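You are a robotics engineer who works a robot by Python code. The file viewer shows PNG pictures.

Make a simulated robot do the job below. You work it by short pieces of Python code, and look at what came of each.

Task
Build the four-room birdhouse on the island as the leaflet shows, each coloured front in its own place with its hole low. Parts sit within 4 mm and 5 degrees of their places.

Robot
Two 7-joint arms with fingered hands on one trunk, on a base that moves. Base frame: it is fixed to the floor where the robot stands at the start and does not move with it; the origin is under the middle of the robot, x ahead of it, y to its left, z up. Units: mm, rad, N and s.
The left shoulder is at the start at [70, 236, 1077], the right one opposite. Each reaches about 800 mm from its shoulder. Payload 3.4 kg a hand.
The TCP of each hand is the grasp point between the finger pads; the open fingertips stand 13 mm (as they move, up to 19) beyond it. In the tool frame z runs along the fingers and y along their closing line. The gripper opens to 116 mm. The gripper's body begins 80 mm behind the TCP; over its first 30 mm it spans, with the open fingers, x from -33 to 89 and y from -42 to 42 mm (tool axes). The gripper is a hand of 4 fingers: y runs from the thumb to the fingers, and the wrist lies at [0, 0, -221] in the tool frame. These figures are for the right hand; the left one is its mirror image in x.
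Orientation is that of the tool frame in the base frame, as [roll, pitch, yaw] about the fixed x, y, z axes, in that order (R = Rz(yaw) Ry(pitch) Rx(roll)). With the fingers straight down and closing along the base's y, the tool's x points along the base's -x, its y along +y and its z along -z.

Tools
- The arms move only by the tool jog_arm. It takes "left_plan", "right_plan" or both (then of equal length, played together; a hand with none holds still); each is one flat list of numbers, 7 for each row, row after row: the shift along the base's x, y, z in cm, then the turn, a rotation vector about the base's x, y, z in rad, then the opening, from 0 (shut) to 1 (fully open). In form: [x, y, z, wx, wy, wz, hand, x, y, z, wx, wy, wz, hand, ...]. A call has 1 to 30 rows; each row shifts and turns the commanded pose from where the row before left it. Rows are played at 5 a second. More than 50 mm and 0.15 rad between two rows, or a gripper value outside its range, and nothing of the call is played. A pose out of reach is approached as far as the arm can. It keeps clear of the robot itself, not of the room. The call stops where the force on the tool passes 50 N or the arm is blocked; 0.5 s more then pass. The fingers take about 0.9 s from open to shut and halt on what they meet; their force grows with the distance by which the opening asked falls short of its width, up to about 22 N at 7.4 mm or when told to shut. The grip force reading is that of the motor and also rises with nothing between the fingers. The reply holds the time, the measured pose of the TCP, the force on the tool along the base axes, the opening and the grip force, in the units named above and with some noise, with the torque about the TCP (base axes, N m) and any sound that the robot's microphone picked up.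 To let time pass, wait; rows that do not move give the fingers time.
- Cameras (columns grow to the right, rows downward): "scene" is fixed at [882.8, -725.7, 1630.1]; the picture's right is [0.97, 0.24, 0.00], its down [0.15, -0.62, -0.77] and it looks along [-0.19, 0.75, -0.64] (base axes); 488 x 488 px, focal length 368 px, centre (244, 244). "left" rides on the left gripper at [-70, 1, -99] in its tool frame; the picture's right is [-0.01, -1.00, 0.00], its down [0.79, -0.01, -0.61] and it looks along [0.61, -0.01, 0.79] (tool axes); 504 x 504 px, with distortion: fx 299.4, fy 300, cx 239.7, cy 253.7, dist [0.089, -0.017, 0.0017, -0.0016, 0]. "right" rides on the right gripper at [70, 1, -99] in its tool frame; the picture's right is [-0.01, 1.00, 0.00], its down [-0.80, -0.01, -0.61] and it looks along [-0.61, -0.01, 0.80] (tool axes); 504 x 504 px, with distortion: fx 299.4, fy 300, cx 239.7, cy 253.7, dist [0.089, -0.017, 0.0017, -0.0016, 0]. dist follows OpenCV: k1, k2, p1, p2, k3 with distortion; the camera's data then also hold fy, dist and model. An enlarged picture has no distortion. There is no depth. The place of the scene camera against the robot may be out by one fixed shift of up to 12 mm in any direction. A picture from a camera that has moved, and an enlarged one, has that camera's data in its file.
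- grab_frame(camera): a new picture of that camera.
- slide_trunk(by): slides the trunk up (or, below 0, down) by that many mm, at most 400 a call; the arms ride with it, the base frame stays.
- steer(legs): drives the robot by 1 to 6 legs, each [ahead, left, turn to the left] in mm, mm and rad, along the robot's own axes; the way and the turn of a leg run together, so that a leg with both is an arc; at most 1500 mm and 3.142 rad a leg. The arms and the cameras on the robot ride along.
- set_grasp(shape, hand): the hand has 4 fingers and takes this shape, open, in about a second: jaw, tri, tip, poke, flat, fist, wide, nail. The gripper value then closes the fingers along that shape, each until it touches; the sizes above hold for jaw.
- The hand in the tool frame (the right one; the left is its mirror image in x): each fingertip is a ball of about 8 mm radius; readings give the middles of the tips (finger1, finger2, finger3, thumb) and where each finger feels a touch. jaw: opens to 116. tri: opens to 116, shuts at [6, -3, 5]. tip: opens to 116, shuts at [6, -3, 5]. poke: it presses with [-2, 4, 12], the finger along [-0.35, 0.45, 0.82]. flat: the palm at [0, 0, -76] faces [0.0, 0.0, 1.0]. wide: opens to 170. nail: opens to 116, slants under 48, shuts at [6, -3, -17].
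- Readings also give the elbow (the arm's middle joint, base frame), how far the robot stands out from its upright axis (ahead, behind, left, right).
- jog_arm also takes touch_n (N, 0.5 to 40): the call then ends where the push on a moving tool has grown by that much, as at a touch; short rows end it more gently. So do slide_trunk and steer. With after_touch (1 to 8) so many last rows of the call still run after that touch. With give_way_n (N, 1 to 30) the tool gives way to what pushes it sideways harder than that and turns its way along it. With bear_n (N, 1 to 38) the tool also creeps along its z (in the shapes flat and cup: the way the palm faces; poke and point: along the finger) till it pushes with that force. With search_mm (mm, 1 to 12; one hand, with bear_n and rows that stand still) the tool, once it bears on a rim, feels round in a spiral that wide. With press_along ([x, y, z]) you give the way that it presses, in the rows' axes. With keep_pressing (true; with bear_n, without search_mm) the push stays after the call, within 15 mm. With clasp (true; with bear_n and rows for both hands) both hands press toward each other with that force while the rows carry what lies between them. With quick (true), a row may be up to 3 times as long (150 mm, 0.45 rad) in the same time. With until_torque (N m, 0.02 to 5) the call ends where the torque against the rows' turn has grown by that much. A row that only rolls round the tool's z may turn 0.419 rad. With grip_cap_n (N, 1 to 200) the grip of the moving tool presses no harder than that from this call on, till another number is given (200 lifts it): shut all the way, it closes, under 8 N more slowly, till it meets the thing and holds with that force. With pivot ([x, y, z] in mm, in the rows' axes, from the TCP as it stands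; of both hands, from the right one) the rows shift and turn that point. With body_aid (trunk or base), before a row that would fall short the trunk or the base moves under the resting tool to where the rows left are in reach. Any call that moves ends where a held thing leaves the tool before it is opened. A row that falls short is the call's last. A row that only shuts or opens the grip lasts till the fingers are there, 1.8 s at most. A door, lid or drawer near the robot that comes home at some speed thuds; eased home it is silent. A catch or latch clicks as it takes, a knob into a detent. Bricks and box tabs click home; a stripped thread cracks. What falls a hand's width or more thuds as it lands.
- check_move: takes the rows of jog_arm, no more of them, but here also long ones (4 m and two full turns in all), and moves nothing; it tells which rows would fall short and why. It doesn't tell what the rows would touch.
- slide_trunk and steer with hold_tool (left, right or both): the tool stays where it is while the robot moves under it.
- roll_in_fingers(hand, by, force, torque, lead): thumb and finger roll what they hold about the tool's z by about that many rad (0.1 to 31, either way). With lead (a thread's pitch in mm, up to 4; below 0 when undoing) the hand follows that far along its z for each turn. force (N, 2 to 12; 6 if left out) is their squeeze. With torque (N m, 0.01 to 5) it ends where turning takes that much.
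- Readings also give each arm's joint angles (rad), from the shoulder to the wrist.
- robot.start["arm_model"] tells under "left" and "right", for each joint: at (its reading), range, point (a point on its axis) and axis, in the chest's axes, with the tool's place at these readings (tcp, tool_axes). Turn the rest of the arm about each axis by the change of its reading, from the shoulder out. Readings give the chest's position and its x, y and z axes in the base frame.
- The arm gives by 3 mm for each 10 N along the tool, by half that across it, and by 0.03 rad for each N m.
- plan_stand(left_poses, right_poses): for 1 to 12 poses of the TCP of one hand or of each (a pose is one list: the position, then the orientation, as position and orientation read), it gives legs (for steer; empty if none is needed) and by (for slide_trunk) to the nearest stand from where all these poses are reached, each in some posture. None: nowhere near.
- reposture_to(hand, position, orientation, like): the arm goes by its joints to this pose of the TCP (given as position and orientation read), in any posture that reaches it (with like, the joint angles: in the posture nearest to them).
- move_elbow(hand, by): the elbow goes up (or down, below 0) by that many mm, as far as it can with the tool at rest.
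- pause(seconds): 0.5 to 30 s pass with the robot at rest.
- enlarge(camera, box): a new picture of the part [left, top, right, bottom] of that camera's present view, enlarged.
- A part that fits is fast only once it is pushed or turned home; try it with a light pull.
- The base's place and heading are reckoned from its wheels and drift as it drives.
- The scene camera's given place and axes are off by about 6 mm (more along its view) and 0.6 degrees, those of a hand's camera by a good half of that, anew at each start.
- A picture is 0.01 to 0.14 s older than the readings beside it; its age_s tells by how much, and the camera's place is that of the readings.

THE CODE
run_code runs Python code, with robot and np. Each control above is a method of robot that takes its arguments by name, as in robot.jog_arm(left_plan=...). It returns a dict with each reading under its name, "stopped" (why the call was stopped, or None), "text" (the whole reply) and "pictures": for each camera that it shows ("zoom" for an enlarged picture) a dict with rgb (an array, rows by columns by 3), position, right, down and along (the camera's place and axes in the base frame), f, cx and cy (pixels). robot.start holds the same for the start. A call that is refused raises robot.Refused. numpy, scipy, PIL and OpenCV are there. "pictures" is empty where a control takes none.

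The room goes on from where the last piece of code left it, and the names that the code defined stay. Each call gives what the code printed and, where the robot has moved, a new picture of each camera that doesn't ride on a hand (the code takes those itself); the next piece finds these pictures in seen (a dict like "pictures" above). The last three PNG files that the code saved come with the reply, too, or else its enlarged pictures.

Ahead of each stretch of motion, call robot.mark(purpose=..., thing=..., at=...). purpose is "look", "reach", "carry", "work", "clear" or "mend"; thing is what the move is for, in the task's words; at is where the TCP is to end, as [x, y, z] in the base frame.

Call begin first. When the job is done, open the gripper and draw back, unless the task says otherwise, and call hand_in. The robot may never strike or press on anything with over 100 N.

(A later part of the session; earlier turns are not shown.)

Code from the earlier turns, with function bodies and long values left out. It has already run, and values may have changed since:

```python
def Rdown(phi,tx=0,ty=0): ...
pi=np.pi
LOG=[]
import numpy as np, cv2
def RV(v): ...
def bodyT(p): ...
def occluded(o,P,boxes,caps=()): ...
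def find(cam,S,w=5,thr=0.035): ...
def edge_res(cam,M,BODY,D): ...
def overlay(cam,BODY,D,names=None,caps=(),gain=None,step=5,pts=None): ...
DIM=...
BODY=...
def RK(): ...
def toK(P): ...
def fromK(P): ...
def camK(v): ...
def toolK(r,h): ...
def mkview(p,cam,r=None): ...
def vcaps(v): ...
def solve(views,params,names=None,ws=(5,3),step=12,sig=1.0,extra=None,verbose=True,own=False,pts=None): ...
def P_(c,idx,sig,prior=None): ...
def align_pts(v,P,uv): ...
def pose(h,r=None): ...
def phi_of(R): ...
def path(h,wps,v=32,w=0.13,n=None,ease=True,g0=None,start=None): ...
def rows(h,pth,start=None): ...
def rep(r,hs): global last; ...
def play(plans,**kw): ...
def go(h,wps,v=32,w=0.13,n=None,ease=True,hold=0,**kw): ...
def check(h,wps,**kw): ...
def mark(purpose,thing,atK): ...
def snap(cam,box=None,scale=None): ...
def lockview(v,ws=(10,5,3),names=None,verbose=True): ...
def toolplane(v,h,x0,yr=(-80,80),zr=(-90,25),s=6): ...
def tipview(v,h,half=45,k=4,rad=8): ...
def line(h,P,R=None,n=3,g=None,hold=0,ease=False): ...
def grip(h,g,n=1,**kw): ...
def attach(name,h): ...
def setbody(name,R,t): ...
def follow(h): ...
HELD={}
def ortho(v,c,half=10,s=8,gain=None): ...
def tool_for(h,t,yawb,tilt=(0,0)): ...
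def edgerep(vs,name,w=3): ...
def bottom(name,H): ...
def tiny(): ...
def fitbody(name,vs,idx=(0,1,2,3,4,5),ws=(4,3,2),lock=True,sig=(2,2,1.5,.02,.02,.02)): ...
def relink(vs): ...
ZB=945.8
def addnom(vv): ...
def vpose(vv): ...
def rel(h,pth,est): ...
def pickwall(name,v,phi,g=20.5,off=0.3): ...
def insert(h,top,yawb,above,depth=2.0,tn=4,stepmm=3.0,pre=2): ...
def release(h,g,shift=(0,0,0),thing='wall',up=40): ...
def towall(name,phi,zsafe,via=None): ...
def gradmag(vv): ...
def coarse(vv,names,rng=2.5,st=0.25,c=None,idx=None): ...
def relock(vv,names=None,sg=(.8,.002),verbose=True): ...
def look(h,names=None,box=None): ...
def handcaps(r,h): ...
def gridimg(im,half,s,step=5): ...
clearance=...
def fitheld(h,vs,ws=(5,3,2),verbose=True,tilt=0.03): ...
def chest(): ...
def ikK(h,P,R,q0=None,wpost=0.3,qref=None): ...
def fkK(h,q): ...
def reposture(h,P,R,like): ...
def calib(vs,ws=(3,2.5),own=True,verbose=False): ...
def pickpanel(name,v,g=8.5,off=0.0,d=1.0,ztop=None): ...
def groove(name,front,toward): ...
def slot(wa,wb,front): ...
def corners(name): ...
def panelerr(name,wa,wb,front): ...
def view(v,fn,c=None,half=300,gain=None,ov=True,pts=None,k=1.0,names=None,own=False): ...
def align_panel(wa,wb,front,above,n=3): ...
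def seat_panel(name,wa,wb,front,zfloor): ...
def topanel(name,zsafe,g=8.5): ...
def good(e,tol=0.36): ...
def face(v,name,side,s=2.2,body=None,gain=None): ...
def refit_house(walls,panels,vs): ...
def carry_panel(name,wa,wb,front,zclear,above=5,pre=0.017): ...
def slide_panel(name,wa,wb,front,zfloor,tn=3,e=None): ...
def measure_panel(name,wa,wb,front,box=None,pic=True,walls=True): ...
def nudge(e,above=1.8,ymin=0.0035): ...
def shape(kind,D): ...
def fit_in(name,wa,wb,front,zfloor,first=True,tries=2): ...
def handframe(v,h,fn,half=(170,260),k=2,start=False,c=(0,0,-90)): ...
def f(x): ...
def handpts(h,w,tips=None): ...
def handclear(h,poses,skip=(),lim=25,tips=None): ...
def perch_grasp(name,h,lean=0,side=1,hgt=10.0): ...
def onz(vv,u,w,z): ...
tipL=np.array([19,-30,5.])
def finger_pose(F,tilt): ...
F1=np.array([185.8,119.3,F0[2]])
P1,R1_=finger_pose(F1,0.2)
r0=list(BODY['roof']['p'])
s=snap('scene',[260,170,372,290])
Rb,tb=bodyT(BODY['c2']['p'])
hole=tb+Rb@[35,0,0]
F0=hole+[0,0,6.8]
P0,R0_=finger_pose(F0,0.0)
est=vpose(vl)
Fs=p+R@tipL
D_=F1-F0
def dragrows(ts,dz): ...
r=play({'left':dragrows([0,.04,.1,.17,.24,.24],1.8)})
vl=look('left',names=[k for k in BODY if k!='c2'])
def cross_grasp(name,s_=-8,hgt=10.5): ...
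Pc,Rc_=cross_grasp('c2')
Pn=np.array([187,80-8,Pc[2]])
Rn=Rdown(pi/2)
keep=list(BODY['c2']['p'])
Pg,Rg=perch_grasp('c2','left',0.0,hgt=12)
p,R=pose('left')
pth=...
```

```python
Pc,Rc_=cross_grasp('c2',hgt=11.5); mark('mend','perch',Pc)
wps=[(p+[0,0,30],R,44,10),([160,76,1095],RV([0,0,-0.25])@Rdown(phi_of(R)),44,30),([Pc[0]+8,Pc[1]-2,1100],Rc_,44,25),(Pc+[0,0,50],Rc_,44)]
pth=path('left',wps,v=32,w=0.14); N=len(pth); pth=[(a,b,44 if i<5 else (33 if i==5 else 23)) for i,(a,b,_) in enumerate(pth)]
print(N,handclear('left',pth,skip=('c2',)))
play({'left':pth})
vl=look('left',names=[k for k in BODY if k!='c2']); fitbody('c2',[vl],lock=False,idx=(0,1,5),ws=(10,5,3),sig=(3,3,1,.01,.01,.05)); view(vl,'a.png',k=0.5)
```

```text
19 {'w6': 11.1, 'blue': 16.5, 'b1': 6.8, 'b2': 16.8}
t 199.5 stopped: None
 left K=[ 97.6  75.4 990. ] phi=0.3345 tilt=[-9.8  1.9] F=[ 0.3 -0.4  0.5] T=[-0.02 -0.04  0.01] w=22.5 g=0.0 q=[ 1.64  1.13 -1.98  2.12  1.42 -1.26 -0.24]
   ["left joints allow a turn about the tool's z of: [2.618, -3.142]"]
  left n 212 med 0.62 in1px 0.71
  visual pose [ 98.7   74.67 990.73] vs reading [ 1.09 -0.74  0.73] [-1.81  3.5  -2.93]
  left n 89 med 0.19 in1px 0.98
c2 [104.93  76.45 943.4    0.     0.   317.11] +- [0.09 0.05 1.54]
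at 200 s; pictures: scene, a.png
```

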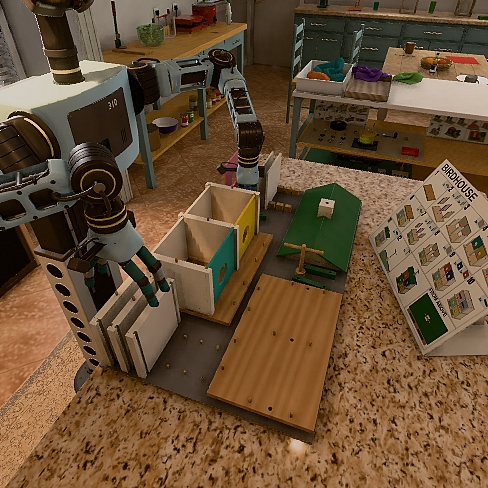

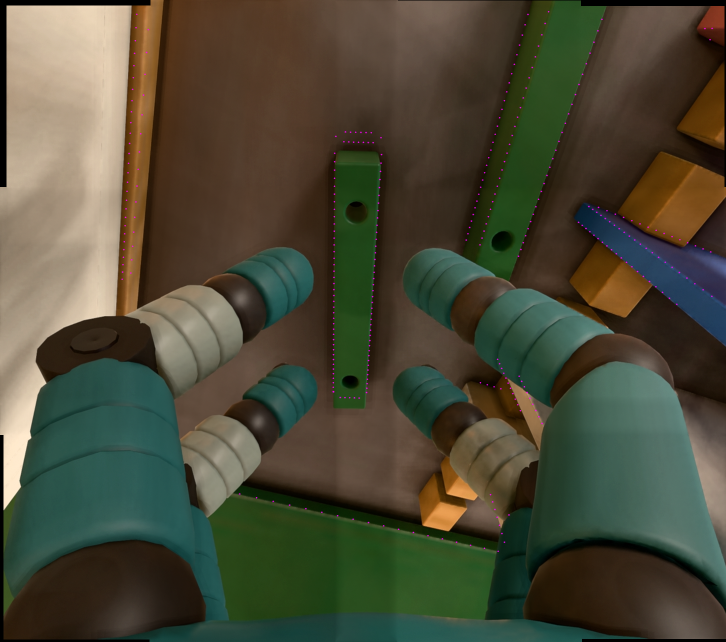

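```python
h1,h2=onz(vl,356*2,212*2,943.4),onz(vl,350*2,381*2,943.4); print(h1,h2,np.linalg.norm(h1-h2))
BODY['c2']['p'][:2]=list((h1+h2)[:2]/2); fitbody('c2',[vl],lock=False,idx=(0,1,5),ws=(4,3),sig=(3,3,1,.01,.01,.05))
Pc,Rc_=cross_grasp('c2',s_=-14,hgt=11.5); est=vpose(vl)
print(Pc,handclear('left',[(Pc+[0,0,dz],Rc_,23) for dz in range(0,60,15)],skip=('c2',)))
r=play({'left':rel('left',path('left',[(Pc+[0,0,35],Rc_,23),(Pc,Rc_,23)],n=10,ease=False,start=est),est)},touch_n=3)
vl=look('left',names=[k for k in BODY if k!='c2']); view(vl,'a.png',k=0.5)
```

```text
[ 77.16  67.29 943.4 ] [143.63  89.02 943.4 ] 69.9376371522665
  left n 108 med 0.21 in1px 0.88
c2 [110.38  78.23 943.4    0.     0.   316.98] +- [0.08 0.05 1.5 ]
[ 97.08  73.87 942.4 ] {'tray': 3.4, 'base': 24.9, 'w6': 11.8, 'blue': 16.3, 'b1': 6.4, 'c1': 5.7}
t 202.1 stopped: None
 left K=[ 96.8  73.4 943.1] phi=0.3225 tilt=[3.4 1.1] F=[-0.3  0.4  0.8] T=[ 0.02 -0.04 -0.02] w=22.5 g=0.0 q=[ 1.6   1.06 -2.08  2.06  1.34 -1.14 -0.21]
   ["left joints allow a turn about the tool's z of: [2.793, -3.142]"]
  left n 127 med 0.91 in1px 0.6
  visual pose [ 96.51  73.53 942.64] vs reading [-0.31  0.11 -0.46] [-0.22  0.37  0.43]
at 202 s; pictures: scene, a.png
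```

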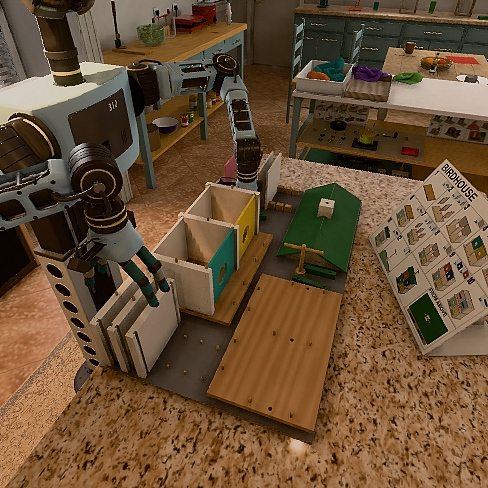

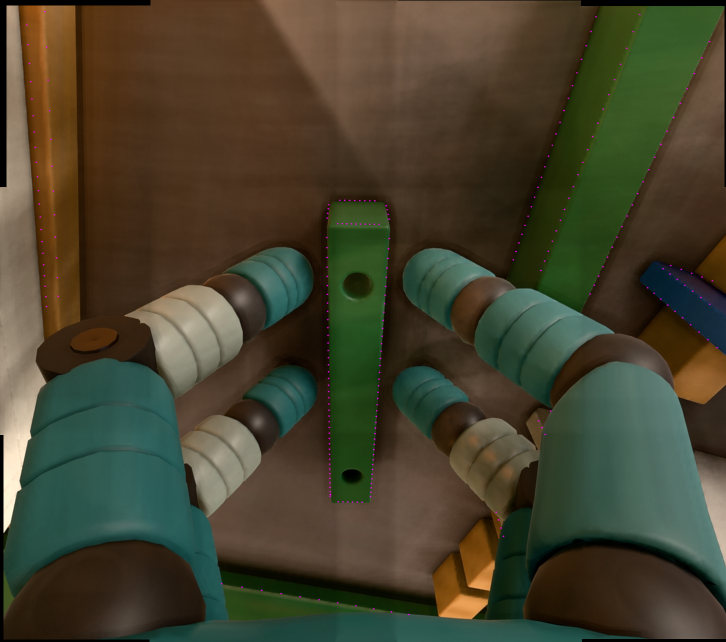

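```python
p,R=pose('left'); r=play({'left':[(p,R,0)]*2}); print(r['left_fingertips'])
attach('c2','left')
Pn,Rn=tool_for('left',[189,82,943.4],pi/2); p,R=pose('left'); mark('mend','perch',Pn)
wps=[(p+[0,0,20],R,0,0),(p+[8,-3,85],R,0,25),(Pn+[0,0,85],Rn,0,25),(Pn+[0,0,8],Rn,0)]
print(Pn,handclear('left',[(a,b,7) for a,b,_ in path('left',wps,v=8,w=0.05)],skip=('c2',)))
go('left',wps,v=28,w=0.14)
p,R=pose('left')
r=play({'left':[(Pn+[0,0,d],Rn,0) for d in (5,2.5,0.5,-1)]},touch_n=2.5); follow('left')
vl=look('left'); view(vl,'a.png',k=0.5)
```

```text
t 203.2 stopped: None
 left K=[ 96.8  73.5 943.1] phi=0.3225 tilt=[ 4.  -0.8] F=[ 0.3  0.5 -0.1] T=[ 0.01 -0.03  0.04] w=9.9 g=22.0 q=[ 1.6   1.06 -2.08  2.06  1.34 -1.14 -0.21]
   ["left joints allow a turn about the tool's z of: [2.793, -3.142]", 'left_mean force=[0.01, -0.03, 0.32]', 'left_touch=[[-19.0, 8.6, 3.4], [18.4, 7.4, 4.7], [19.8, -7.3, 4.1], [-17.5, -6.4, 4.2]]']
[[-18.9, 13.1, 3.7], [19.9, 12.3, 4.3], [20.2, -11.5, 3.8], [-18.3, -10.7, 4.0]]
[189.25  67.63 943.1 ] {'tray': 6.4, 'w6': 10.3, 'blue': 22.1, 'yellow': 19.3, 'b1': 10.9, 'b2': 21.9, 'c1': 12.6}
t 207.1 stopped: None
 left K=[187.8  68.1 950.1] phi=1.5735 tilt=[2.  3.6] F=[-0.5  0.6  0.1] T=[0.02 0.   0.  ] w=10.4 g=21.8 q=[ 1.56  0.84 -1.97  1.67  1.52 -1.17  0.83]
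   ["left joints allow a turn about the tool's z of: [3.84, -2.094]", 'left_touch=[[-18.8, 7.6, 3.5], [18.2, 6.3, 3.6], [18.8, -7.7, 4.4], [-19.7, -5.6, 4.3]]']
t 208.4 stopped: None
 left K=[189.3  68.7 941.6] phi=1.5735 tilt=[2.  2.6] F=[ 0.2 -0.5 -0.1] T=[ 0.   -0.01  0.01] w=10.4 g=21.7 q=[ 1.54  0.83 -1.97  1.65  1.52 -1.15  0.83]
   ["left joints allow a turn about the tool's z of: [3.84, -2.094]", 'left_touch=[[-19.2, 8.1, 4.3], [18.1, 6.4, 4.2], [18.5, -7.4, 3.7], [-19.1, -6.0, 4.1]]']
  left n 60 med 0.21 in1px 0.8
  visual pose [190.41  67.68 941.49] vs reading [ 1.06 -1.04 -0.11] [-2.07 -0.91 -0.77]
at 208 s; pictures: scene, a.png
```

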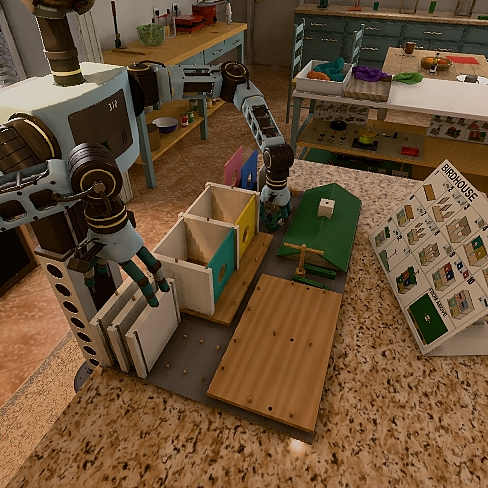

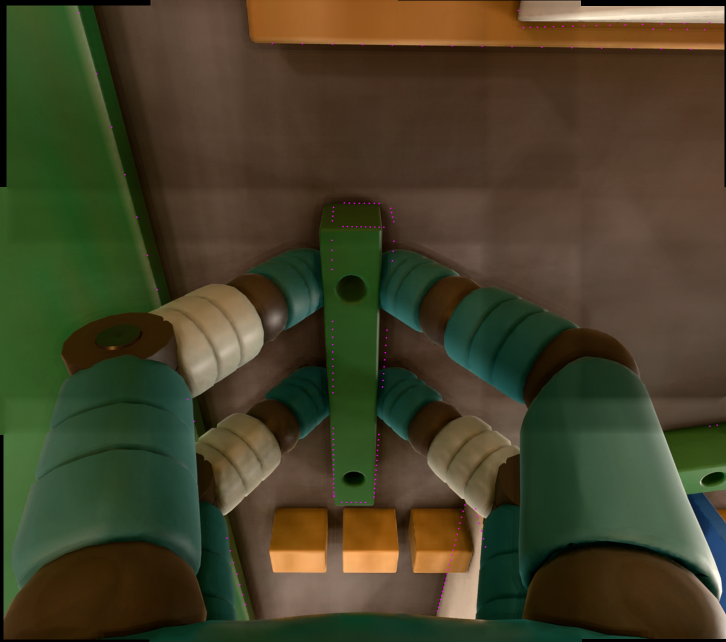

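```python
release('left',24,thing='perch')
BODY['c2']['p'][:]=[191,82,943.4,0,0,pi/2]
Pg,Rg=perch_grasp('c2','left',0.0,hgt=12.5); p,R=pose('left'); mark('reach','perch',Pg)
pth=path('left',[(p+[0,0,45],R,24,12),(Pg+[0,0,60],Rg,24,8),(Pg+[0,0,36],Rg,24)],v=24,w=0.14)
N=len(pth); pth=[(a,b,24 if i<N-10 else min(112,24+(i-(N-11))*15)) for i,(a,b,_) in enumerate(pth)]
print(N,handclear('left',pth[2:]))
play({'left':pth})
vl=look('left',names=[k for k in BODY if k!='c2']); s=snap('scene',[225,170,310,255]); fitbody('c2',[vl,s],lock=False,idx=(0,1,5),ws=(14,8,4,3),sig=(3,3,1,.01,.01,.05)); view(vl,'a.png',k=0.5)
```

```text
t 209.8 stopped: None
 left K=[189.1  68.8 941.5] phi=1.5735 tilt=[2.  2.6] F=[-0.3  0.6 -0.1] T=[-0.02 -0.01 -0.01] w=25.6 g=0.1 q=[ 1.54  0.83 -1.97  1.65  1.52 -1.15  0.83]
   ["left joints allow a turn about the tool's z of: [3.84, -2.094]", 'left_mean force=[0.03, 0.17, 0.12]']
16 {'w6': 11.6, 'yellow': 23.0}
t 213.6 stopped: None
 left K=[210.5  80.6 979.3] phi=-3.1377 tilt=[-2.6  4. ] F=[ 0.3 -0.6  0. ] T=[-0.01 -0.01 -0.01] w=112.0 g=0.0 q=[ 1.63  0.83 -1.96  1.6   1.6  -1.22  2.32]
   ["left joints allow a turn about the tool's z of: [5.236, -0.698]"]
  left n 222 med 0.46 in1px 0.86
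  visual pose [210.35  80.91 980.2 ] vs reading [-0.15  0.27  0.9 ] [-0.17 -0.74 -0.81]
  left n 128 med 0.41 in1px 0.73
  scene n 36 med 0.59 in1px 0.69
c2 [ 189.24   82.63  943.4     0.      0.   1597.19] +- [0.05 0.11 1.67]
at 214 s; pictures: scene, a.png
```

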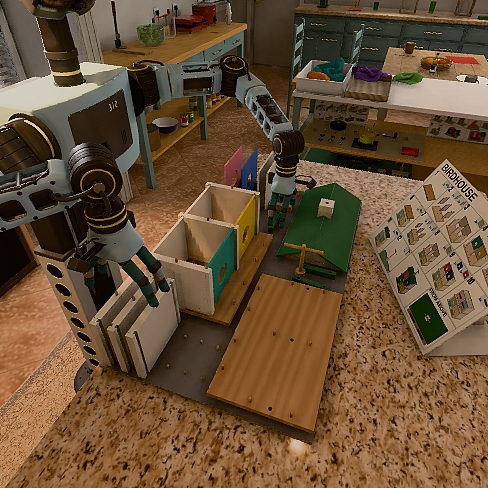

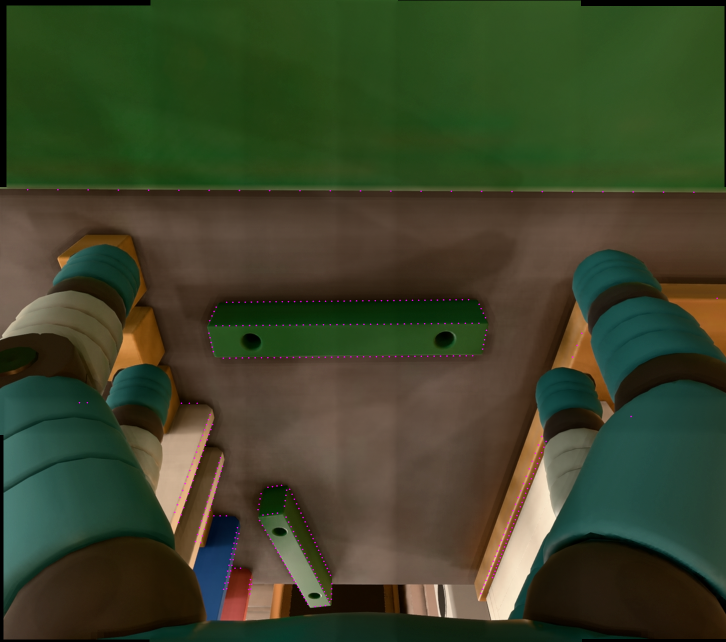

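```python
print([onz(vl,*uv,z) for uv,z in [((2*131,2*236),926),((2*149,2*308),926),((2*144,2*300),926)]])
Pg,Rg=perch_grasp('c2','left',0.0,hgt=12.5); est=vpose(vl); print(Pg,handclear('left',[(Pg,Rg,112)],skip=('c2',)))
r=play({'left':rel('left',path('left',[(Pg+[0,0,26],Rg,112),(Pg,Rg,112)],n=8,ease=False,start=est),est)},touch_n=3)
vl=look('left',names=[k for k in BODY if k!='c2']); fitbody('c2',[vl],lock=False,idx=(0,1,5),ws=(8,4,3),sig=(3,3,1,.01,.01,.05)); view(vl,'a.png',k=0.5)
Rt,t=vpose(vl)[::-1]; print('perch centre in tool',Rt.T@(np.array(BODY['c2']['p'][:3])-t))
```

```text
[array([220.96, 159.28, 926.  ]), array([192.05, 160.3 , 926.  ]), array([195.56, 161.34, 926.  ])]
[208.24  83.13 943.4 ] {'tray': 4.4, 'base': 10.2, 'w6': 22.4, 'roof': 4.4}
t 215.7 stopped: None
 left K=[208.8  83.8 943.5] phi=-3.1167 tilt=[2.6 0.1] F=[-0.1  0.1  0.8] T=[-0.02  0.02 -0.03] w=112.0 g=0.0 q=[ 1.55  0.81 -1.98  1.56  1.56 -1.15  2.34]
   ["left joints allow a turn about the tool's z of: [5.236, -0.524]"]
  left n 86 med 0.24 in1px 0.85
  visual pose [208.04  83.29 941.73] vs reading [-0.72 -0.48 -1.77] [ 0.15  1.35 -1.78]
  left n 121 med 0.35 in1px 0.77
c2 [ 189.44   82.35  943.4     0.      0.   1599.53] +- [0.04 0.09 1.52]
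perch centre in tool [18.61 -0.51 -1.64]
at 216 s; pictures: scene, a.png
```

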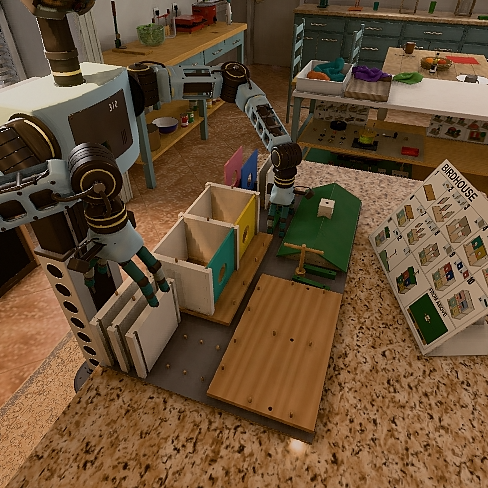

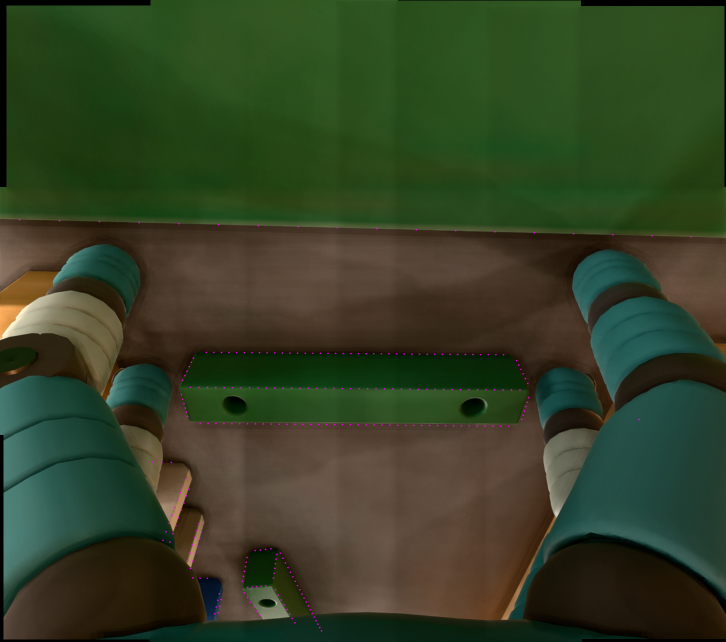

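```python
p,R=pose('left'); r=play({'left':[(p,R,102),(p,R,92),(p,R,92),(p,R,92)]}); print(r['left_fingertips'])
est=vpose(vl); Rb,tb=bodyT(BODY['c2']['p']); HELD['left']=('c2',est[1].T@Rb,est[1].T@(tb-est[0]))
P,Rt=tool_for('left',[200.3,-93,ZB+17.5+17],pi/2); mark('carry','perch',P-[0,0,17])
p,R=pose('left'); go('left',[(p+[3,-4,48],R,92)],v=14); follow('left'); print(last['left_fingertips'])
vl=look('left'); s=snap('scene',[225,170,310,255]); fitheld('left',[vl,s],tilt=0.1); view(vl,'a.png',k=0.5)
```

```text
t 218.2 stopped: None
 left K=[208.8  83.8 943.3] phi=-3.1167 tilt=[2.6 0.1] F=[-0.9 -0.1 -0.2] T=[ 0.05  0.05 -0.01] w=93.0 g=0.0 q=[ 1.55  0.81 -1.98  1.56  1.56 -1.15  2.34]
   ["left joints allow a turn about the tool's z of: [5.236, -0.524]", 'left_mean force=[0.06, 0.14, 0.01]', 'left_touch=[None, [19.4, 50.1, 1.0], [18.8, -49.9, 0.4], None]']
[[-18.7, 54.2, 4.6], [19.3, 56.3, 3.7], [19.4, -55.5, 4.4], [-18.8, -53.6, 5.0]]
t 220.0 stopped: None
 left K=[211.7  77.9 989.8] phi=-3.1167 tilt=[ 2.6 -1.9] F=[ 0.1 -0.1  0.2] T=[ 0.   -0.02  0.01] w=93.0 g=0.1 q=[ 1.63  0.83 -1.95  1.61  1.6  -1.23  2.35]
   ["left joints allow a turn about the tool's z of: [5.236, -0.524]", 'left_touch=[None, [18.8, 50.0, -0.1], [18.8, -49.8, 0.7], None]']
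[[-18.7, 54.2, 4.6], [19.3, 56.3, 3.7], [19.4, -55.5, 4.4], [-18.8, -53.6, 5.0]]
  left n 231 med 0.41 in1px 0.82
  visual pose [211.09  78.74 990.22] vs reading [-0.61  0.79  0.42] [-2.1  -0.54 -1.1 ]
  left n 89 med 0.19 in1px 0.98
  scene n 25 med 1.23 in1px 0.24
c2 pose [ 192.5    77.75  991.67    1.16   80.91 1592.65] change [-0.59  0.78  0.27  1.25 84.26 -8.66] +- [ 0.27  0.32  0.24 10.37 12.47  7.72]
at 220 s; pictures: scene, a.png
```

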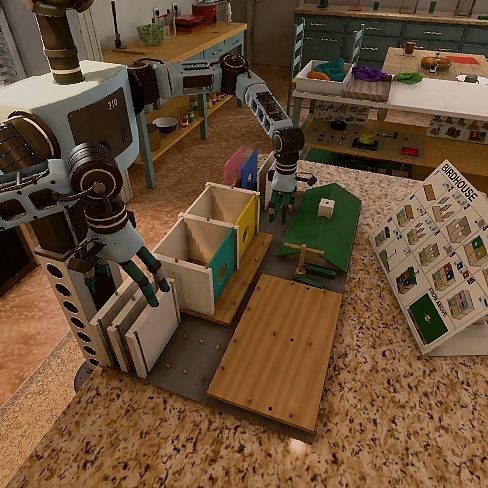

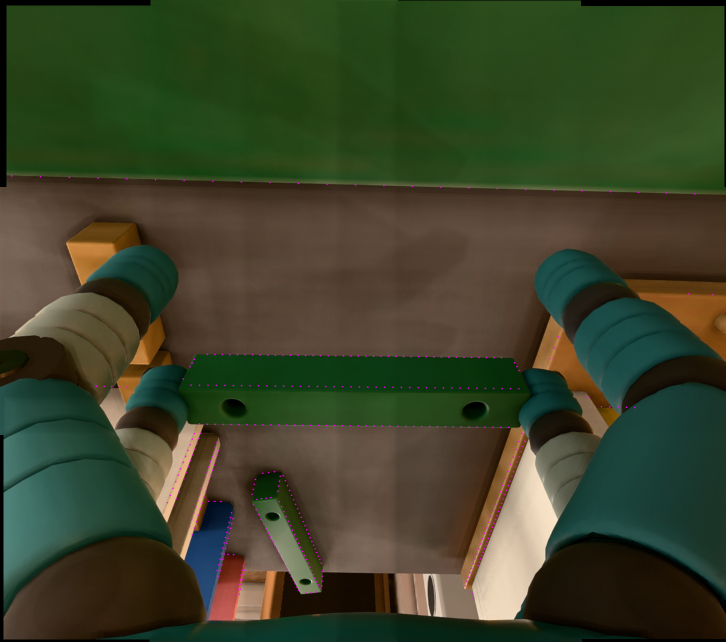

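```python
b=BODY['c2']['p']; b[3]=0;b[4]=0
solve([vl],P_(b,[0,1,2,3,5],[1,1,.3,.02,.02])+P_(DIM,['cW','cH','cL'],1),names=['c2'],ws=(4,3),step=6); print({k:DIM[k] for k in('cL','cW','cH')},np.array(b)); attach('c2','left')
CH=17.7
P,Rt=tool_for('left',[200.3,-93,ZB+CH+16],pi/2); p,R=pose('left')
wps=[(p+[15,-45,4],Rt,92,20),(P+[8,0,12],Rt,92,10),(P,Rt,92)]
print(handclear('left',path('left',wps,v=8),skip=('c2',)))
go('left',wps,v=26,hold=1); follow('left')
vl=look('left'); s=snap('scene',[215,205,295,285]); fitheld('left',[vl,s],tilt=0.015); print('bottom',bottom('c2',CH))
PD=[(200.3,b_,z) for b_ in(-58,-128) for z in (ZB,ZB+12)]
view(vl,'a.png',k=0.6,pts=PD); view(s,'b.png',c=[200,-93,965],half=170,k=1.8,pts=PD)
```

```text
left n 86 med 0.1 in1px 0.99
{'cL': np.float64(99.70739921912768), 'cW': np.float64(13.833535755136676), 'cH': np.float64(16.88879477367765)} [191.87  77.66 991.72   0.     0.     1.59]
{'base': 18.5, 'w6': 10.2, 'yellow': 11.9, 'roof': 24.0, 'T': 12.0}
t 223.6 stopped: None
 left K=[220.8 -91.7 978.4] phi=-3.1367 tilt=[-5.6 -2. ] F=[ 0.9  0.3 -0.3] T=[-0.02  0.03 -0.01] w=93.0 g=0.1 q=[ 1.58  0.36 -1.91  1.4   1.64 -1.23  2.6 ]
   ["left joints allow a turn about the tool's z of: [5.585, -0.349]", 'left_touch=[None, [19.0, 49.9, 0.7], [18.6, -49.7, 1.3], None]']
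  left n 85 med 0.21 in1px 0.88
  visual pose [219.56 -91.63 978.02] vs reading [-1.21  0.12 -0.38] [ 1.6  -0.62  0.39]
  left n 123 med 0.33 in1px 0.98
  scene n 21 med 1.02 in1px 0.43
c2 pose [ 200.4   -92.45  979.67   -3.17  -10.2  1572.97] change [ -0.55  -0.83  -0.65   0.74 -10.07   1.39] +- [0.22 0.33 0.26 8.46 4.92 7.16]
bottom [200.58 -92.51 961.97]
b.png offset 108 95 k 1.8
at 224 s; pictures: scene, a.png, b.png
```

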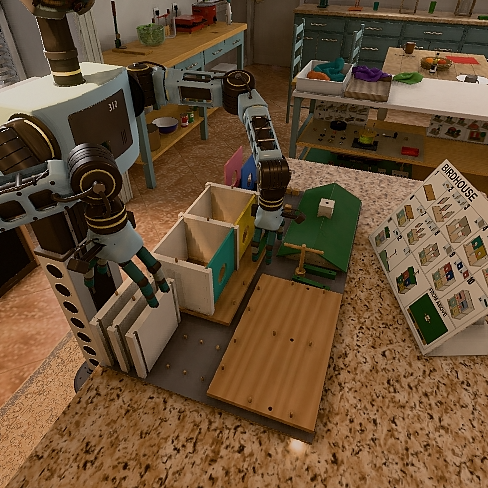

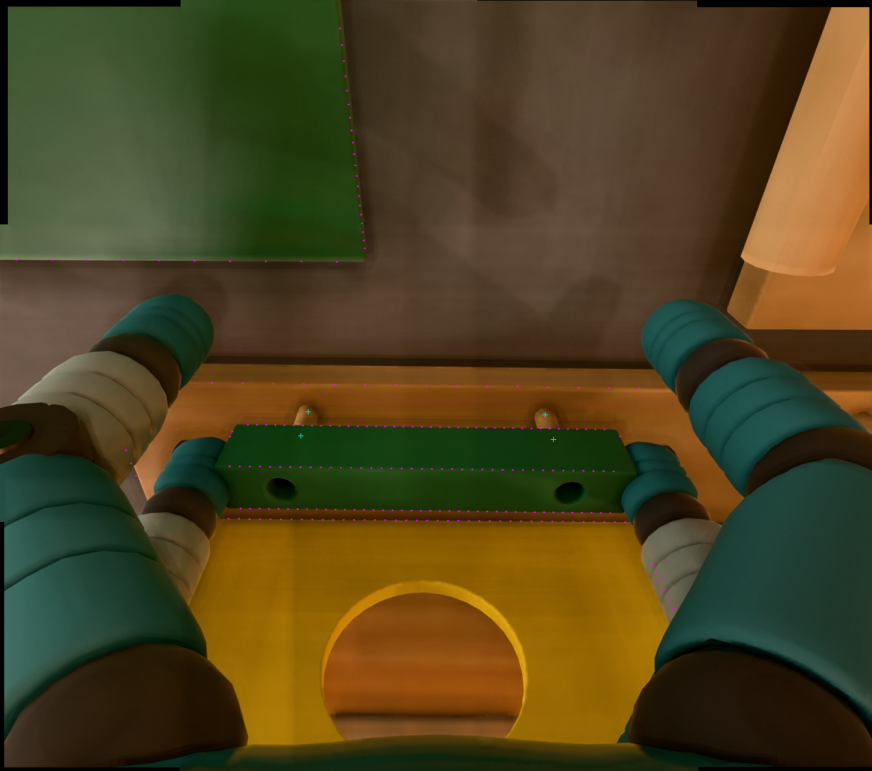

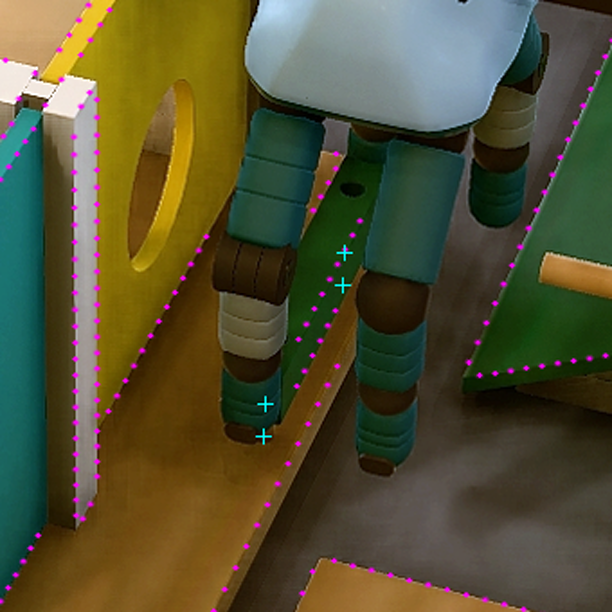

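```python
mark('work','perch',P-[0,0,16])
Pi,Ri=tool_for('left',[200.3,-93,ZB+CH],pi/2); p,R=pose('left')
r=play({'left':[(Pi+[0,0,d],R,92) for d in (14,11.5,9,6.5,4,2,0.5,-1)]},touch_n=2.5); follow('left'); print(r['left_fingertips'])
vl=look('left'); fitheld('left',[vl],tilt=0.015); print('bottom',bottom('c2',CH)); view(vl,'a.png',k=0.5)
```

```text
t 225.7 stopped: stopped in row 8 (left hand): the force on the tool changed by as much as was asked; the commanded pose now lies on the row's line, as far along as the tool got
 left K=[219.3 -92.4 964. ] phi=-3.1397 tilt=[-2.6 -1. ] F=[-2.8 -0.6 -1.9] T=[ 0.05 -0.02 -0.07] w=92.9 g=0.0 q=[ 1.55  0.35 -1.92  1.38  1.62 -1.21  2.59]
   ["left joints allow a turn about the tool's z of: [5.585, -0.349]", 'left_touch=[None, [18.8, 50.4, 0.7], [18.8, -50.4, -0.1], None]']
[[-18.7, 54.2, 4.6], [19.1, 54.6, 4.5], [17.9, -54.1, 3.5], [-18.8, -53.6, 5.0]]
  left n 83 med 0.21 in1px 0.83
  visual pose [218.87 -92.2  963.77] vs reading [-0.46  0.21 -0.23] [-0.63 -0.44  0.46]
  left n 120 med 0.22 in1px 0.91
c2 pose [ 199.21  -92.89  965.      3.98   12.07 1566.99] change [ 0.25  0.16 -0.29  4.18 21.25 -2.97] +- [0.23 0.34 0.26 8.93 5.26 7.4 ]
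bottom [199.   -92.82 947.3 ]
at 226 s; pictures: scene, a.png
```

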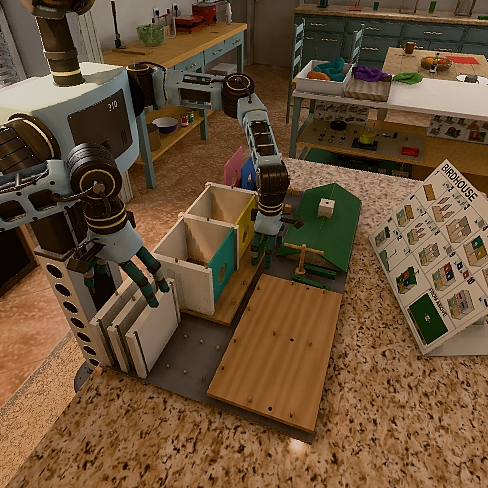

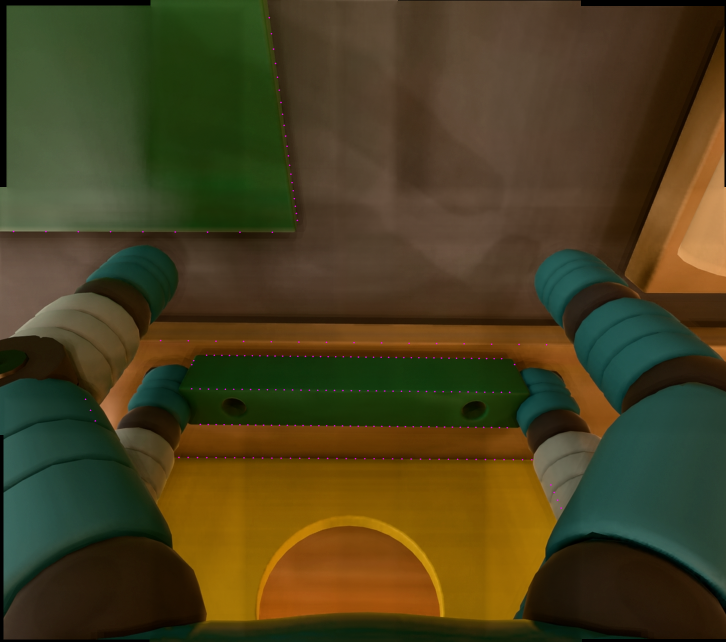

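```python
p,R=pose('left'); mark('clear','perch',p+[0,0,60])
play({'left':[(p+[-0.5,0,-0.7],R,92),(p+[-0.5,0,-0.7],R,110),(p+[-0.5,0,-0.7],R,110)]}); HELD.pop('left')
BODY['c2']['p'][:]=[200.3,-93,ZB+CH,0,0,pi/2]
Pg,Rg=perch_grasp('c1','left',-0.04,hgt=13); p,R=pose('left'); mark('reach','perch',Pg)
wps=[(p+[0,0,30],R,110,0),(p+[12,10,150],R,110,40),([Pg[0]+30,Pg[1]-8,1120],Rg,112,30),(Pg+[0,0,135],Rg,112,10),(Pg+[0,0,100],Rg,112)]
print(handclear('left',path('left',wps,v=8,w=0.05),skip=('c2',)),handclear('left',[(Pg+[0,0,d],Rg,112) for d in range(0,100,10)],skip=('c1',)))
pth=[(a,b,110) for a,b,_ in path('left',wps,v=32,w=0.14)]
play({'left':pth})
vl=look('left'); s=snap('scene',[215,205,295,285]); fitbody('c2',[s],lock=False,idx=(0,1,2,5),sig=(1,1,2,.01,.01,.02)); fitbody('c1',[vl],lock=False,idx=(0,1,5),sig=(3,3,1,.01,.01,.05))
view(vl,'a.png',k=0.5); view(s,'b.png',c=[200,-93,965],half=170,k=1.8)
```

```text
t 227.3 stopped: None
 left K=[218.9 -92.2 964.5] phi=-3.1357 tilt=[-1.6 -0. ] F=[-1.6  0.5  2.2] T=[ 0.13  0.02 -0.04] w=111.2 g=0.0 q=[ 1.55  0.35 -1.92  1.38  1.62 -1.22  2.59]
   ["left joints allow a turn about the tool's z of: [5.585, -0.349]", 'left_mean force=[-1.48, -0.06, 2.47]', 'left_touch=[None, [18.9, 51.2, 0.2], [19.6, -49.7, -0.5], None]']
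{'base': 7.9, 'floor': 12.8, 'w6': 18.9, 'yellow': 10.9, 'b1': 11.5, 'roof': 15.1, 'T': 19.6} {'tray': 5.1, 'w6': 7.2, 'red': 19.1, 'blue': 9.3, 'b1': 8.7}
t 232.5 stopped: None
 left K=[  40.4   90.8 1044.7] phi=1.8085 tilt=[-45.8  -6.4] F=[-0.  -0.8  1.2] T=[-0.03 -0.04  0.  ] w=110.8 g=0.0 q=[ 1.73  1.42 -1.88  2.4   1.49 -1.41  1.21]
   ["left joints allow a turn about the tool's z of: [4.189, -1.745]"]
  left n 318 med 0.79 in1px 0.66
  visual pose [  40.18   90.3  1045.74] vs reading [-0.17 -0.52  1.03] [ 0.77  1.07 -1.35]
  scene n 7 med 0.86 in1px 0.57
c2 [ 200.79  -93.06  962.61    0.      0.   1569.76] +- [ 0.6   0.95  1.47 13.35]
  left n 135 med 0.56 in1px 0.9
c1 [ 35.67 108.89 943.62   0.     0.   234.71] +- [0.15 0.06 1.91]
b.png offset 108 95 k 1.8
at 232 s; pictures: scene, a.png, b.png
```

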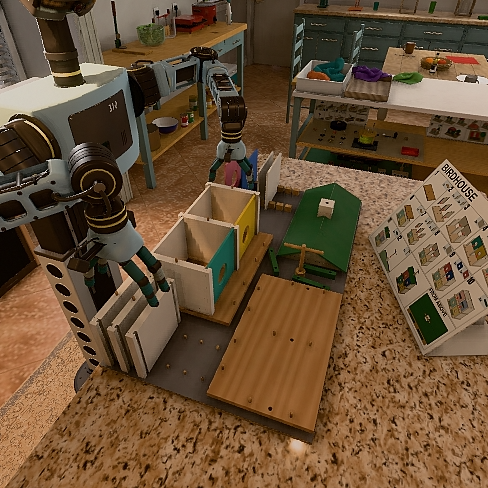

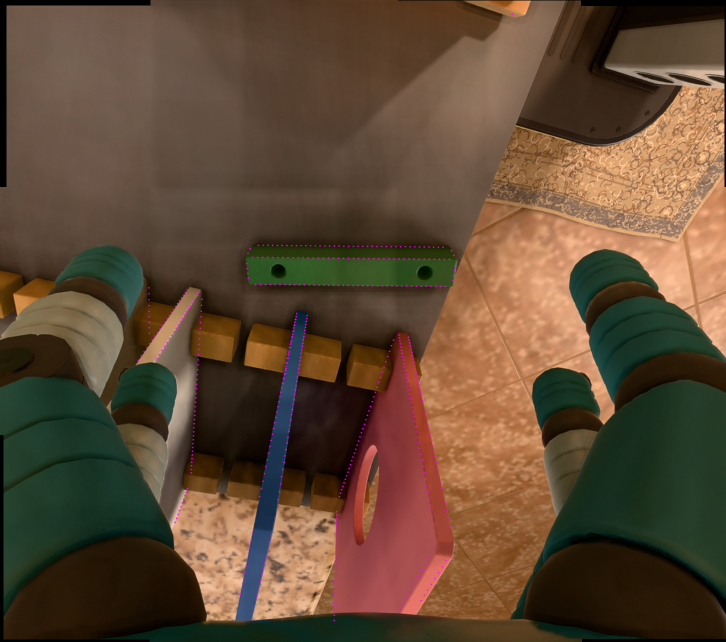

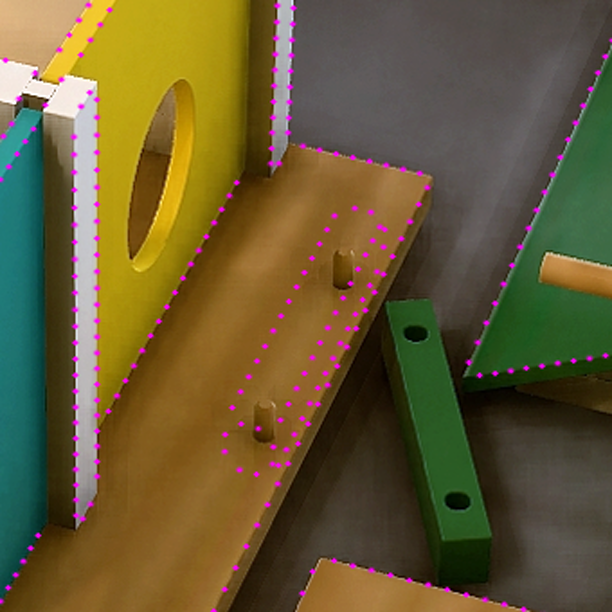

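```python
for r_ in LOG[-4:]: print(r_['clock'],r_['left_gripper_width'],r_['left_fingertips'],r_.get('left_touch'))
print(LOG[-2]['text'][-400:])
h1,h2=onz(s,108+415/1.8,95+333/1.8,943.4),onz(s,108+458/1.8,95+501/1.8,943.4); print(h1,h2,np.linalg.norm(h1-h2))
d=h1-h2; BODY['c2']['p'][:]=list((h1+h2)/2)+[0,0,np.arctan2(d[1],d[0])]
s=snap('scene',[200,170,345,310]); fitbody('c2',[s],lock=False,idx=(0,1,5),sig=(3,3,1,.01,.01,.05))
view(s,'b.png',pts=[(322,-127,1036)])
```

```text
223.6 93.0 [[-18.7, 54.2, 4.6], [19.1, 55.2, 4.7], [17.9, -54.1, 3.5], [-18.8, -53.6, 5.0]] [None, [19.0, 49.9, 0.7], [18.6, -49.7, 1.3], None]
225.7 92.9 [[-18.7, 54.2, 4.6], [19.1, 54.6, 4.5], [17.9, -54.1, 3.5], [-18.8, -53.6, 5.0]] [None, [18.8, 50.4, 0.7], [18.8, -50.4, -0.1], None]
227.3 111.2 [[-18.8, 63.0, 5.1], [19.2, 56.7, 7.5], [19.4, -55.1, 6.6], [-19.1, -63.3, 5.4]] [None, [18.9, 51.2, 0.2], [19.6, -49.7, -0.5], None]
232.5 110.8 [[-18.8, 63.0, 5.1], [18.9, 62.8, 4.0], [18.6, -63.9, 5.1], [-19.1, -63.3, 5.4]] None
.25, 1.751, -1.707, -2.346]
right_elbow: [314.8, -500.3, 1328.7]
left joints allow a turn about the tool's z of: [5.585, -0.349]
trunk travel left (down, up): [-815.0, 125.0]
robot x, y, heading: [240.3, 12.3, -0.1]
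stands out: [606.0, 263.0, 376.0, 573.0]
chest position: [242.7, 11.5, 1308.1]
chest axes: [[0.9954, -0.0958, -0.002], [0.0958, 0.9954, 0.0011], [0.0019, -0.0013, 1.0]]
stops so far: 1
[225.49 -68.2  943.4 ] [ 257.14 -130.94  943.4 ] 70.27357119273289
  scene n 65 med 0.13 in1px 0.97
c2 [ 241.46  -99.89  943.4     0.      0.   2033.93] +- [0.29 0.56 4.57]
at 232 s; pictures: b.png
```

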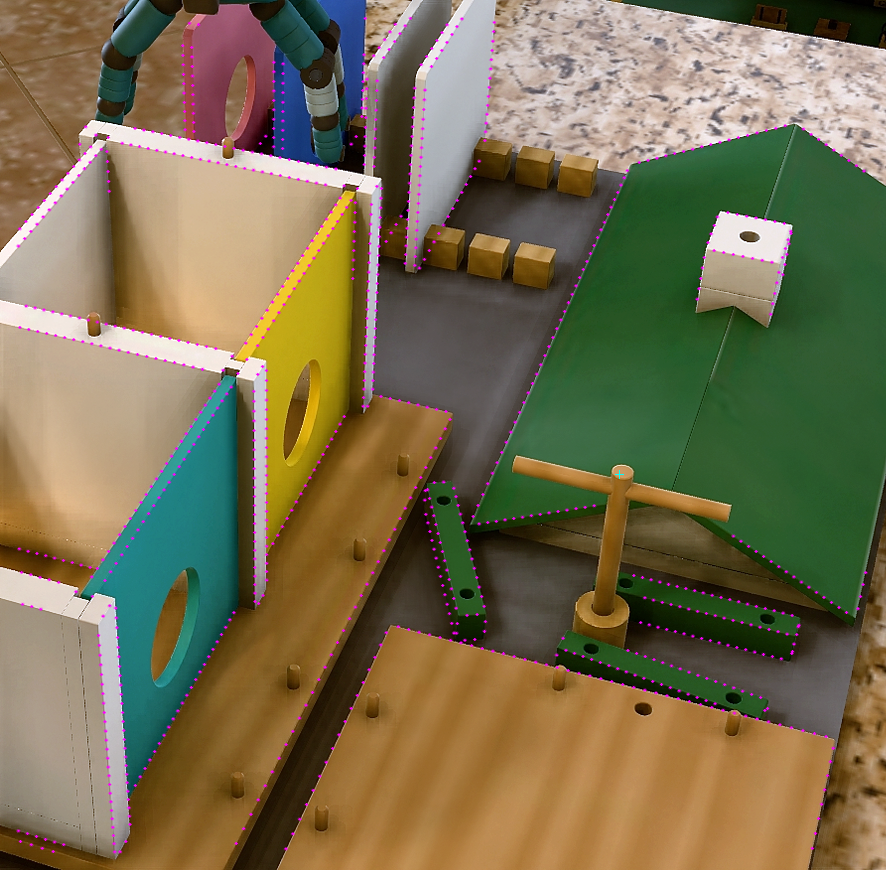

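```python
vl=look('left'); Pg,Rg=perch_grasp('c1','left',-0.04,hgt=13); est=vpose(vl); print(Pg,handclear('left',[(Pg+[0,0,d],Rg,110) for d in range(0,100,10)],skip=('c1',)))
r=play({'left':rel('left',path('left',[(Pg+[0,0,80],Rg,110),(Pg,Rg,110)],n=21,ease=False,start=est),est)},touch_n=3)
vl=look('left',names=[k for k in BODY if k!='c1']); fitbody('c1',[vl],lock=False,idx=(0,1,5),ws=(8,4,3),sig=(3,3,1,.01,.01,.05)); view(vl,'a.png',k=0.5)
Rt,t=vpose(vl)[::-1]; print('perch centre in tool',Rt.T@(np.array(BODY['c1']['p'][:3])-t))
```

```text
left n 320 med 0.71 in1px 0.68
  visual pose [  40.24   90.3  1045.62] vs reading [-0.11 -0.51  0.92] [ 0.89  0.8  -0.62]
[ 40.04  90.62 944.87] {'tray': 5.1, 'w6': 7.2, 'red': 19.2, 'blue': 9.2, 'b1': 8.5}
t 237.2 stopped: None
 left K=[ 38.6  90.6 943.8] phi=1.7975 tilt=[-33.   -8.2] F=[ 0.7 -0.1  0.8] T=[-0.02 -0.01 -0.02] w=110.8 g=0.0 q=[ 1.52  1.3  -2.04  2.27  1.22 -1.16  1.26]
   ["left joints allow a turn about the tool's z of: [4.189, -1.745]"]
  left n 84 med 0.64 in1px 0.65
  visual pose [ 40.39  91.08 944.12] vs reading [1.83 0.45 0.32] [-0.7  -0.9   0.46]
  left n 141 med 0.85 in1px 0.63
c1 [ 35.53 108.8  943.62   0.     0.   235.42] +- [0.07 0.05 1.61]
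perch centre in tool [18.37 -0.74 -0.14]
at 237 s; pictures: scene, a.png
```

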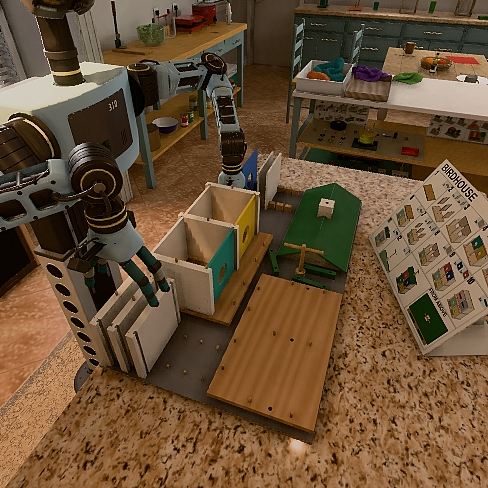

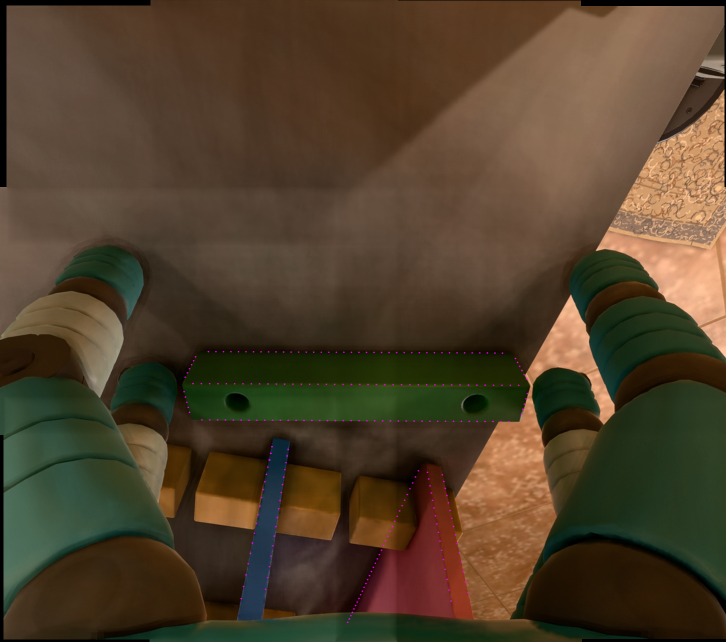

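```python
p,R=pose('left'); r=play({'left':[(p,R,101),(p,R,94),(p,R,94),(p,R,94)]}); print(r['left_fingertips'])
est=vpose(vl); Rb,tb=bodyT(BODY['c1']['p']); HELD['left']=('c1',est[1].T@Rb,est[1].T@(tb-est[0]))
P,Rt=tool_for('left',[200.3,-257,ZB+CH+16.5],pi/2); mark('carry','perch',P-[0,0,17]); p,R=pose('left')
wps=[(p+[0,0,40],R,94,0),(p+[2,-2,165],R,94,30),([215,-10,1125],RV([0,0,-0.25])@Rt,94,50),([P[0]+10,P[1],1090],Rt,94,40),(P+[4,0,20],Rt,94,10),(P,Rt,94)]
fine=path('left',wps,v=8,w=0.05); GP=np.array([[x,y,z] for x in np.linspace(-50,50,11) for y in(-7,7) for z in(0,-17.5)])
print(handclear('left',fine,skip=('c1',)),clearance(fine[10:],'left',GP))
check('left',wps+[(P-[0,0,17],Rt)])
```

```text
t 239.6 stopped: None
 left K=[ 38.4  90.7 943.7] phi=1.7975 tilt=[-33.   -8.2] F=[ 0.5  0.2 -0.3] T=[-0.    0.01 -0.02] w=93.7 g=0.1 q=[ 1.52  1.3  -2.04  2.27  1.22 -1.16  1.26]
   ["left joints allow a turn about the tool's z of: [4.189, -1.745]", 'left_mean force=[0.0, -0.12, -0.09]', 'left_touch=[None, [18.7, 50.2, -0.4], [18.5, -49.8, 0.4], None]']
[[-18.6, 54.7, 4.7], [18.8, 56.9, 3.9], [18.9, -56.9, 4.1], [-19.5, -55.1, 3.8]]
{'tray': 6.4, 'base': 21.0, 'floor': 16.4, 'w4': 22.4, 'w5': 24.0, 'w6': 6.7, 'red': 18.1, 'teal': 6.6, 'blue': 10.0, 'yellow': 24.7, 'b1': 10.4} {'base': 16.7, 'floor': 26.5, 'w4': 35.6, 'w5': 24.4, 'w6': 14.7, 'red': 34.5, 'teal': 34.3, 'blue': 21.4, 'yellow': 20.3, 'b1': 31.3}
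8 every row is in reach
left fingertips at the last pose, as now bent (base frame): [[765.0, -74.0, 962.0], [727.0, -68.0, 961.0], [714.0, -182.0, 961.0], [752.0, -184.0, 962.0]]
at 240 s; pictures: scene
```

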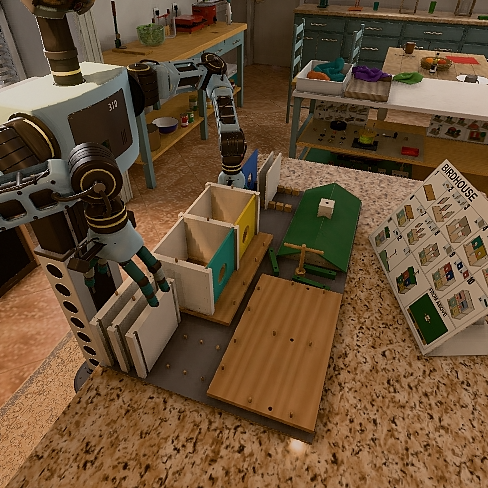

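```python
wps=[(p+[0,0,40],R,94,0),(p+[2,-2,160],R,94,30),([228,60,1115],RV([0,0,-0.35])@Rt,94,55),([P[0]+12,P[1]+15,1075],Rt,94,40),(P+[4,0,20],Rt,94,10),(P,Rt,94)]
fine=path('left',wps,v=8,w=0.05); print(handclear('left',fine,skip=('c1',)),clearance(fine[10:],'left',GP))
go('left',wps,v=30,hold=1); follow('left'); print(last['left_fingertips'])
vl=look('left'); s=snap('scene',[185,245,270,330]); fitheld('left',[vl,s],tilt=0.015); print('bottom',bottom('c1',CH))
PD=[(200.3,b_,z) for b_ in(-222,-292) for z in (ZB,ZB+12)]
view(vl,'a.png',k=0.6,pts=PD); view(s,'b.png',c=[200,-257,965],half=190,k=1.6,pts=PD)
```

```text
{'tray': 6.4, 'base': 21.0, 'floor': 16.4, 'w4': 22.4, 'w5': 24.0, 'w6': 6.7, 'red': 18.1, 'teal': 6.6, 'blue': 10.0, 'b1': 10.4} {'base': 16.7, 'floor': 26.5, 'w4': 35.6, 'w5': 32.2, 'w6': 17.1, 'red': 34.6, 'teal': 36.9, 'blue': 21.5, 'yellow': 30.5, 'b1': 28.5, 'b2': 30.5}
t 245.9 stopped: None
 left K=[ 220.4 -258.2  979.8] phi=3.1385 tilt=[  6.5 -38. ] F=[ 0.1  0.2 -0.7] T=[ 0.   -0.01 -0.03] w=94.0 g=0.1 q=[ 1.49 -0.22 -1.86  0.84  1.66 -1.3   2.62]
   ["left joints allow a turn about the tool's z of: [5.585, -0.349]", 'left_touch=[None, [19.3, 49.8, 0.3], [19.6, -49.6, 1.2], None]']
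[[-18.6, 54.7, 4.7], [18.6, 56.1, 4.7], [18.9, -56.5, 4.9], [-19.5, -55.1, 3.8]]
  left n 85 med 0.23 in1px 0.96
  visual pose [ 220.59 -257.96  979.63] vs reading [ 0.22  0.28 -0.17] [-0.05 -1.85 -1.06]
  left n 122 med 0.13 in1px 0.96
  scene n 26 med 0.25 in1px 0.92
c1 pose [ 203.   -257.57  981.17    8.72    1.08 1571.87] change [ 1.    1.35  1.93  3.45  4.22 -4.31] +- [0.16 0.21 0.2  6.98 4.9  5.26]
bottom [ 202.98 -257.42  963.47]
b.png offset 241 182 k 1.6
at 246 s; pictures: scene, a.png, b.png
```

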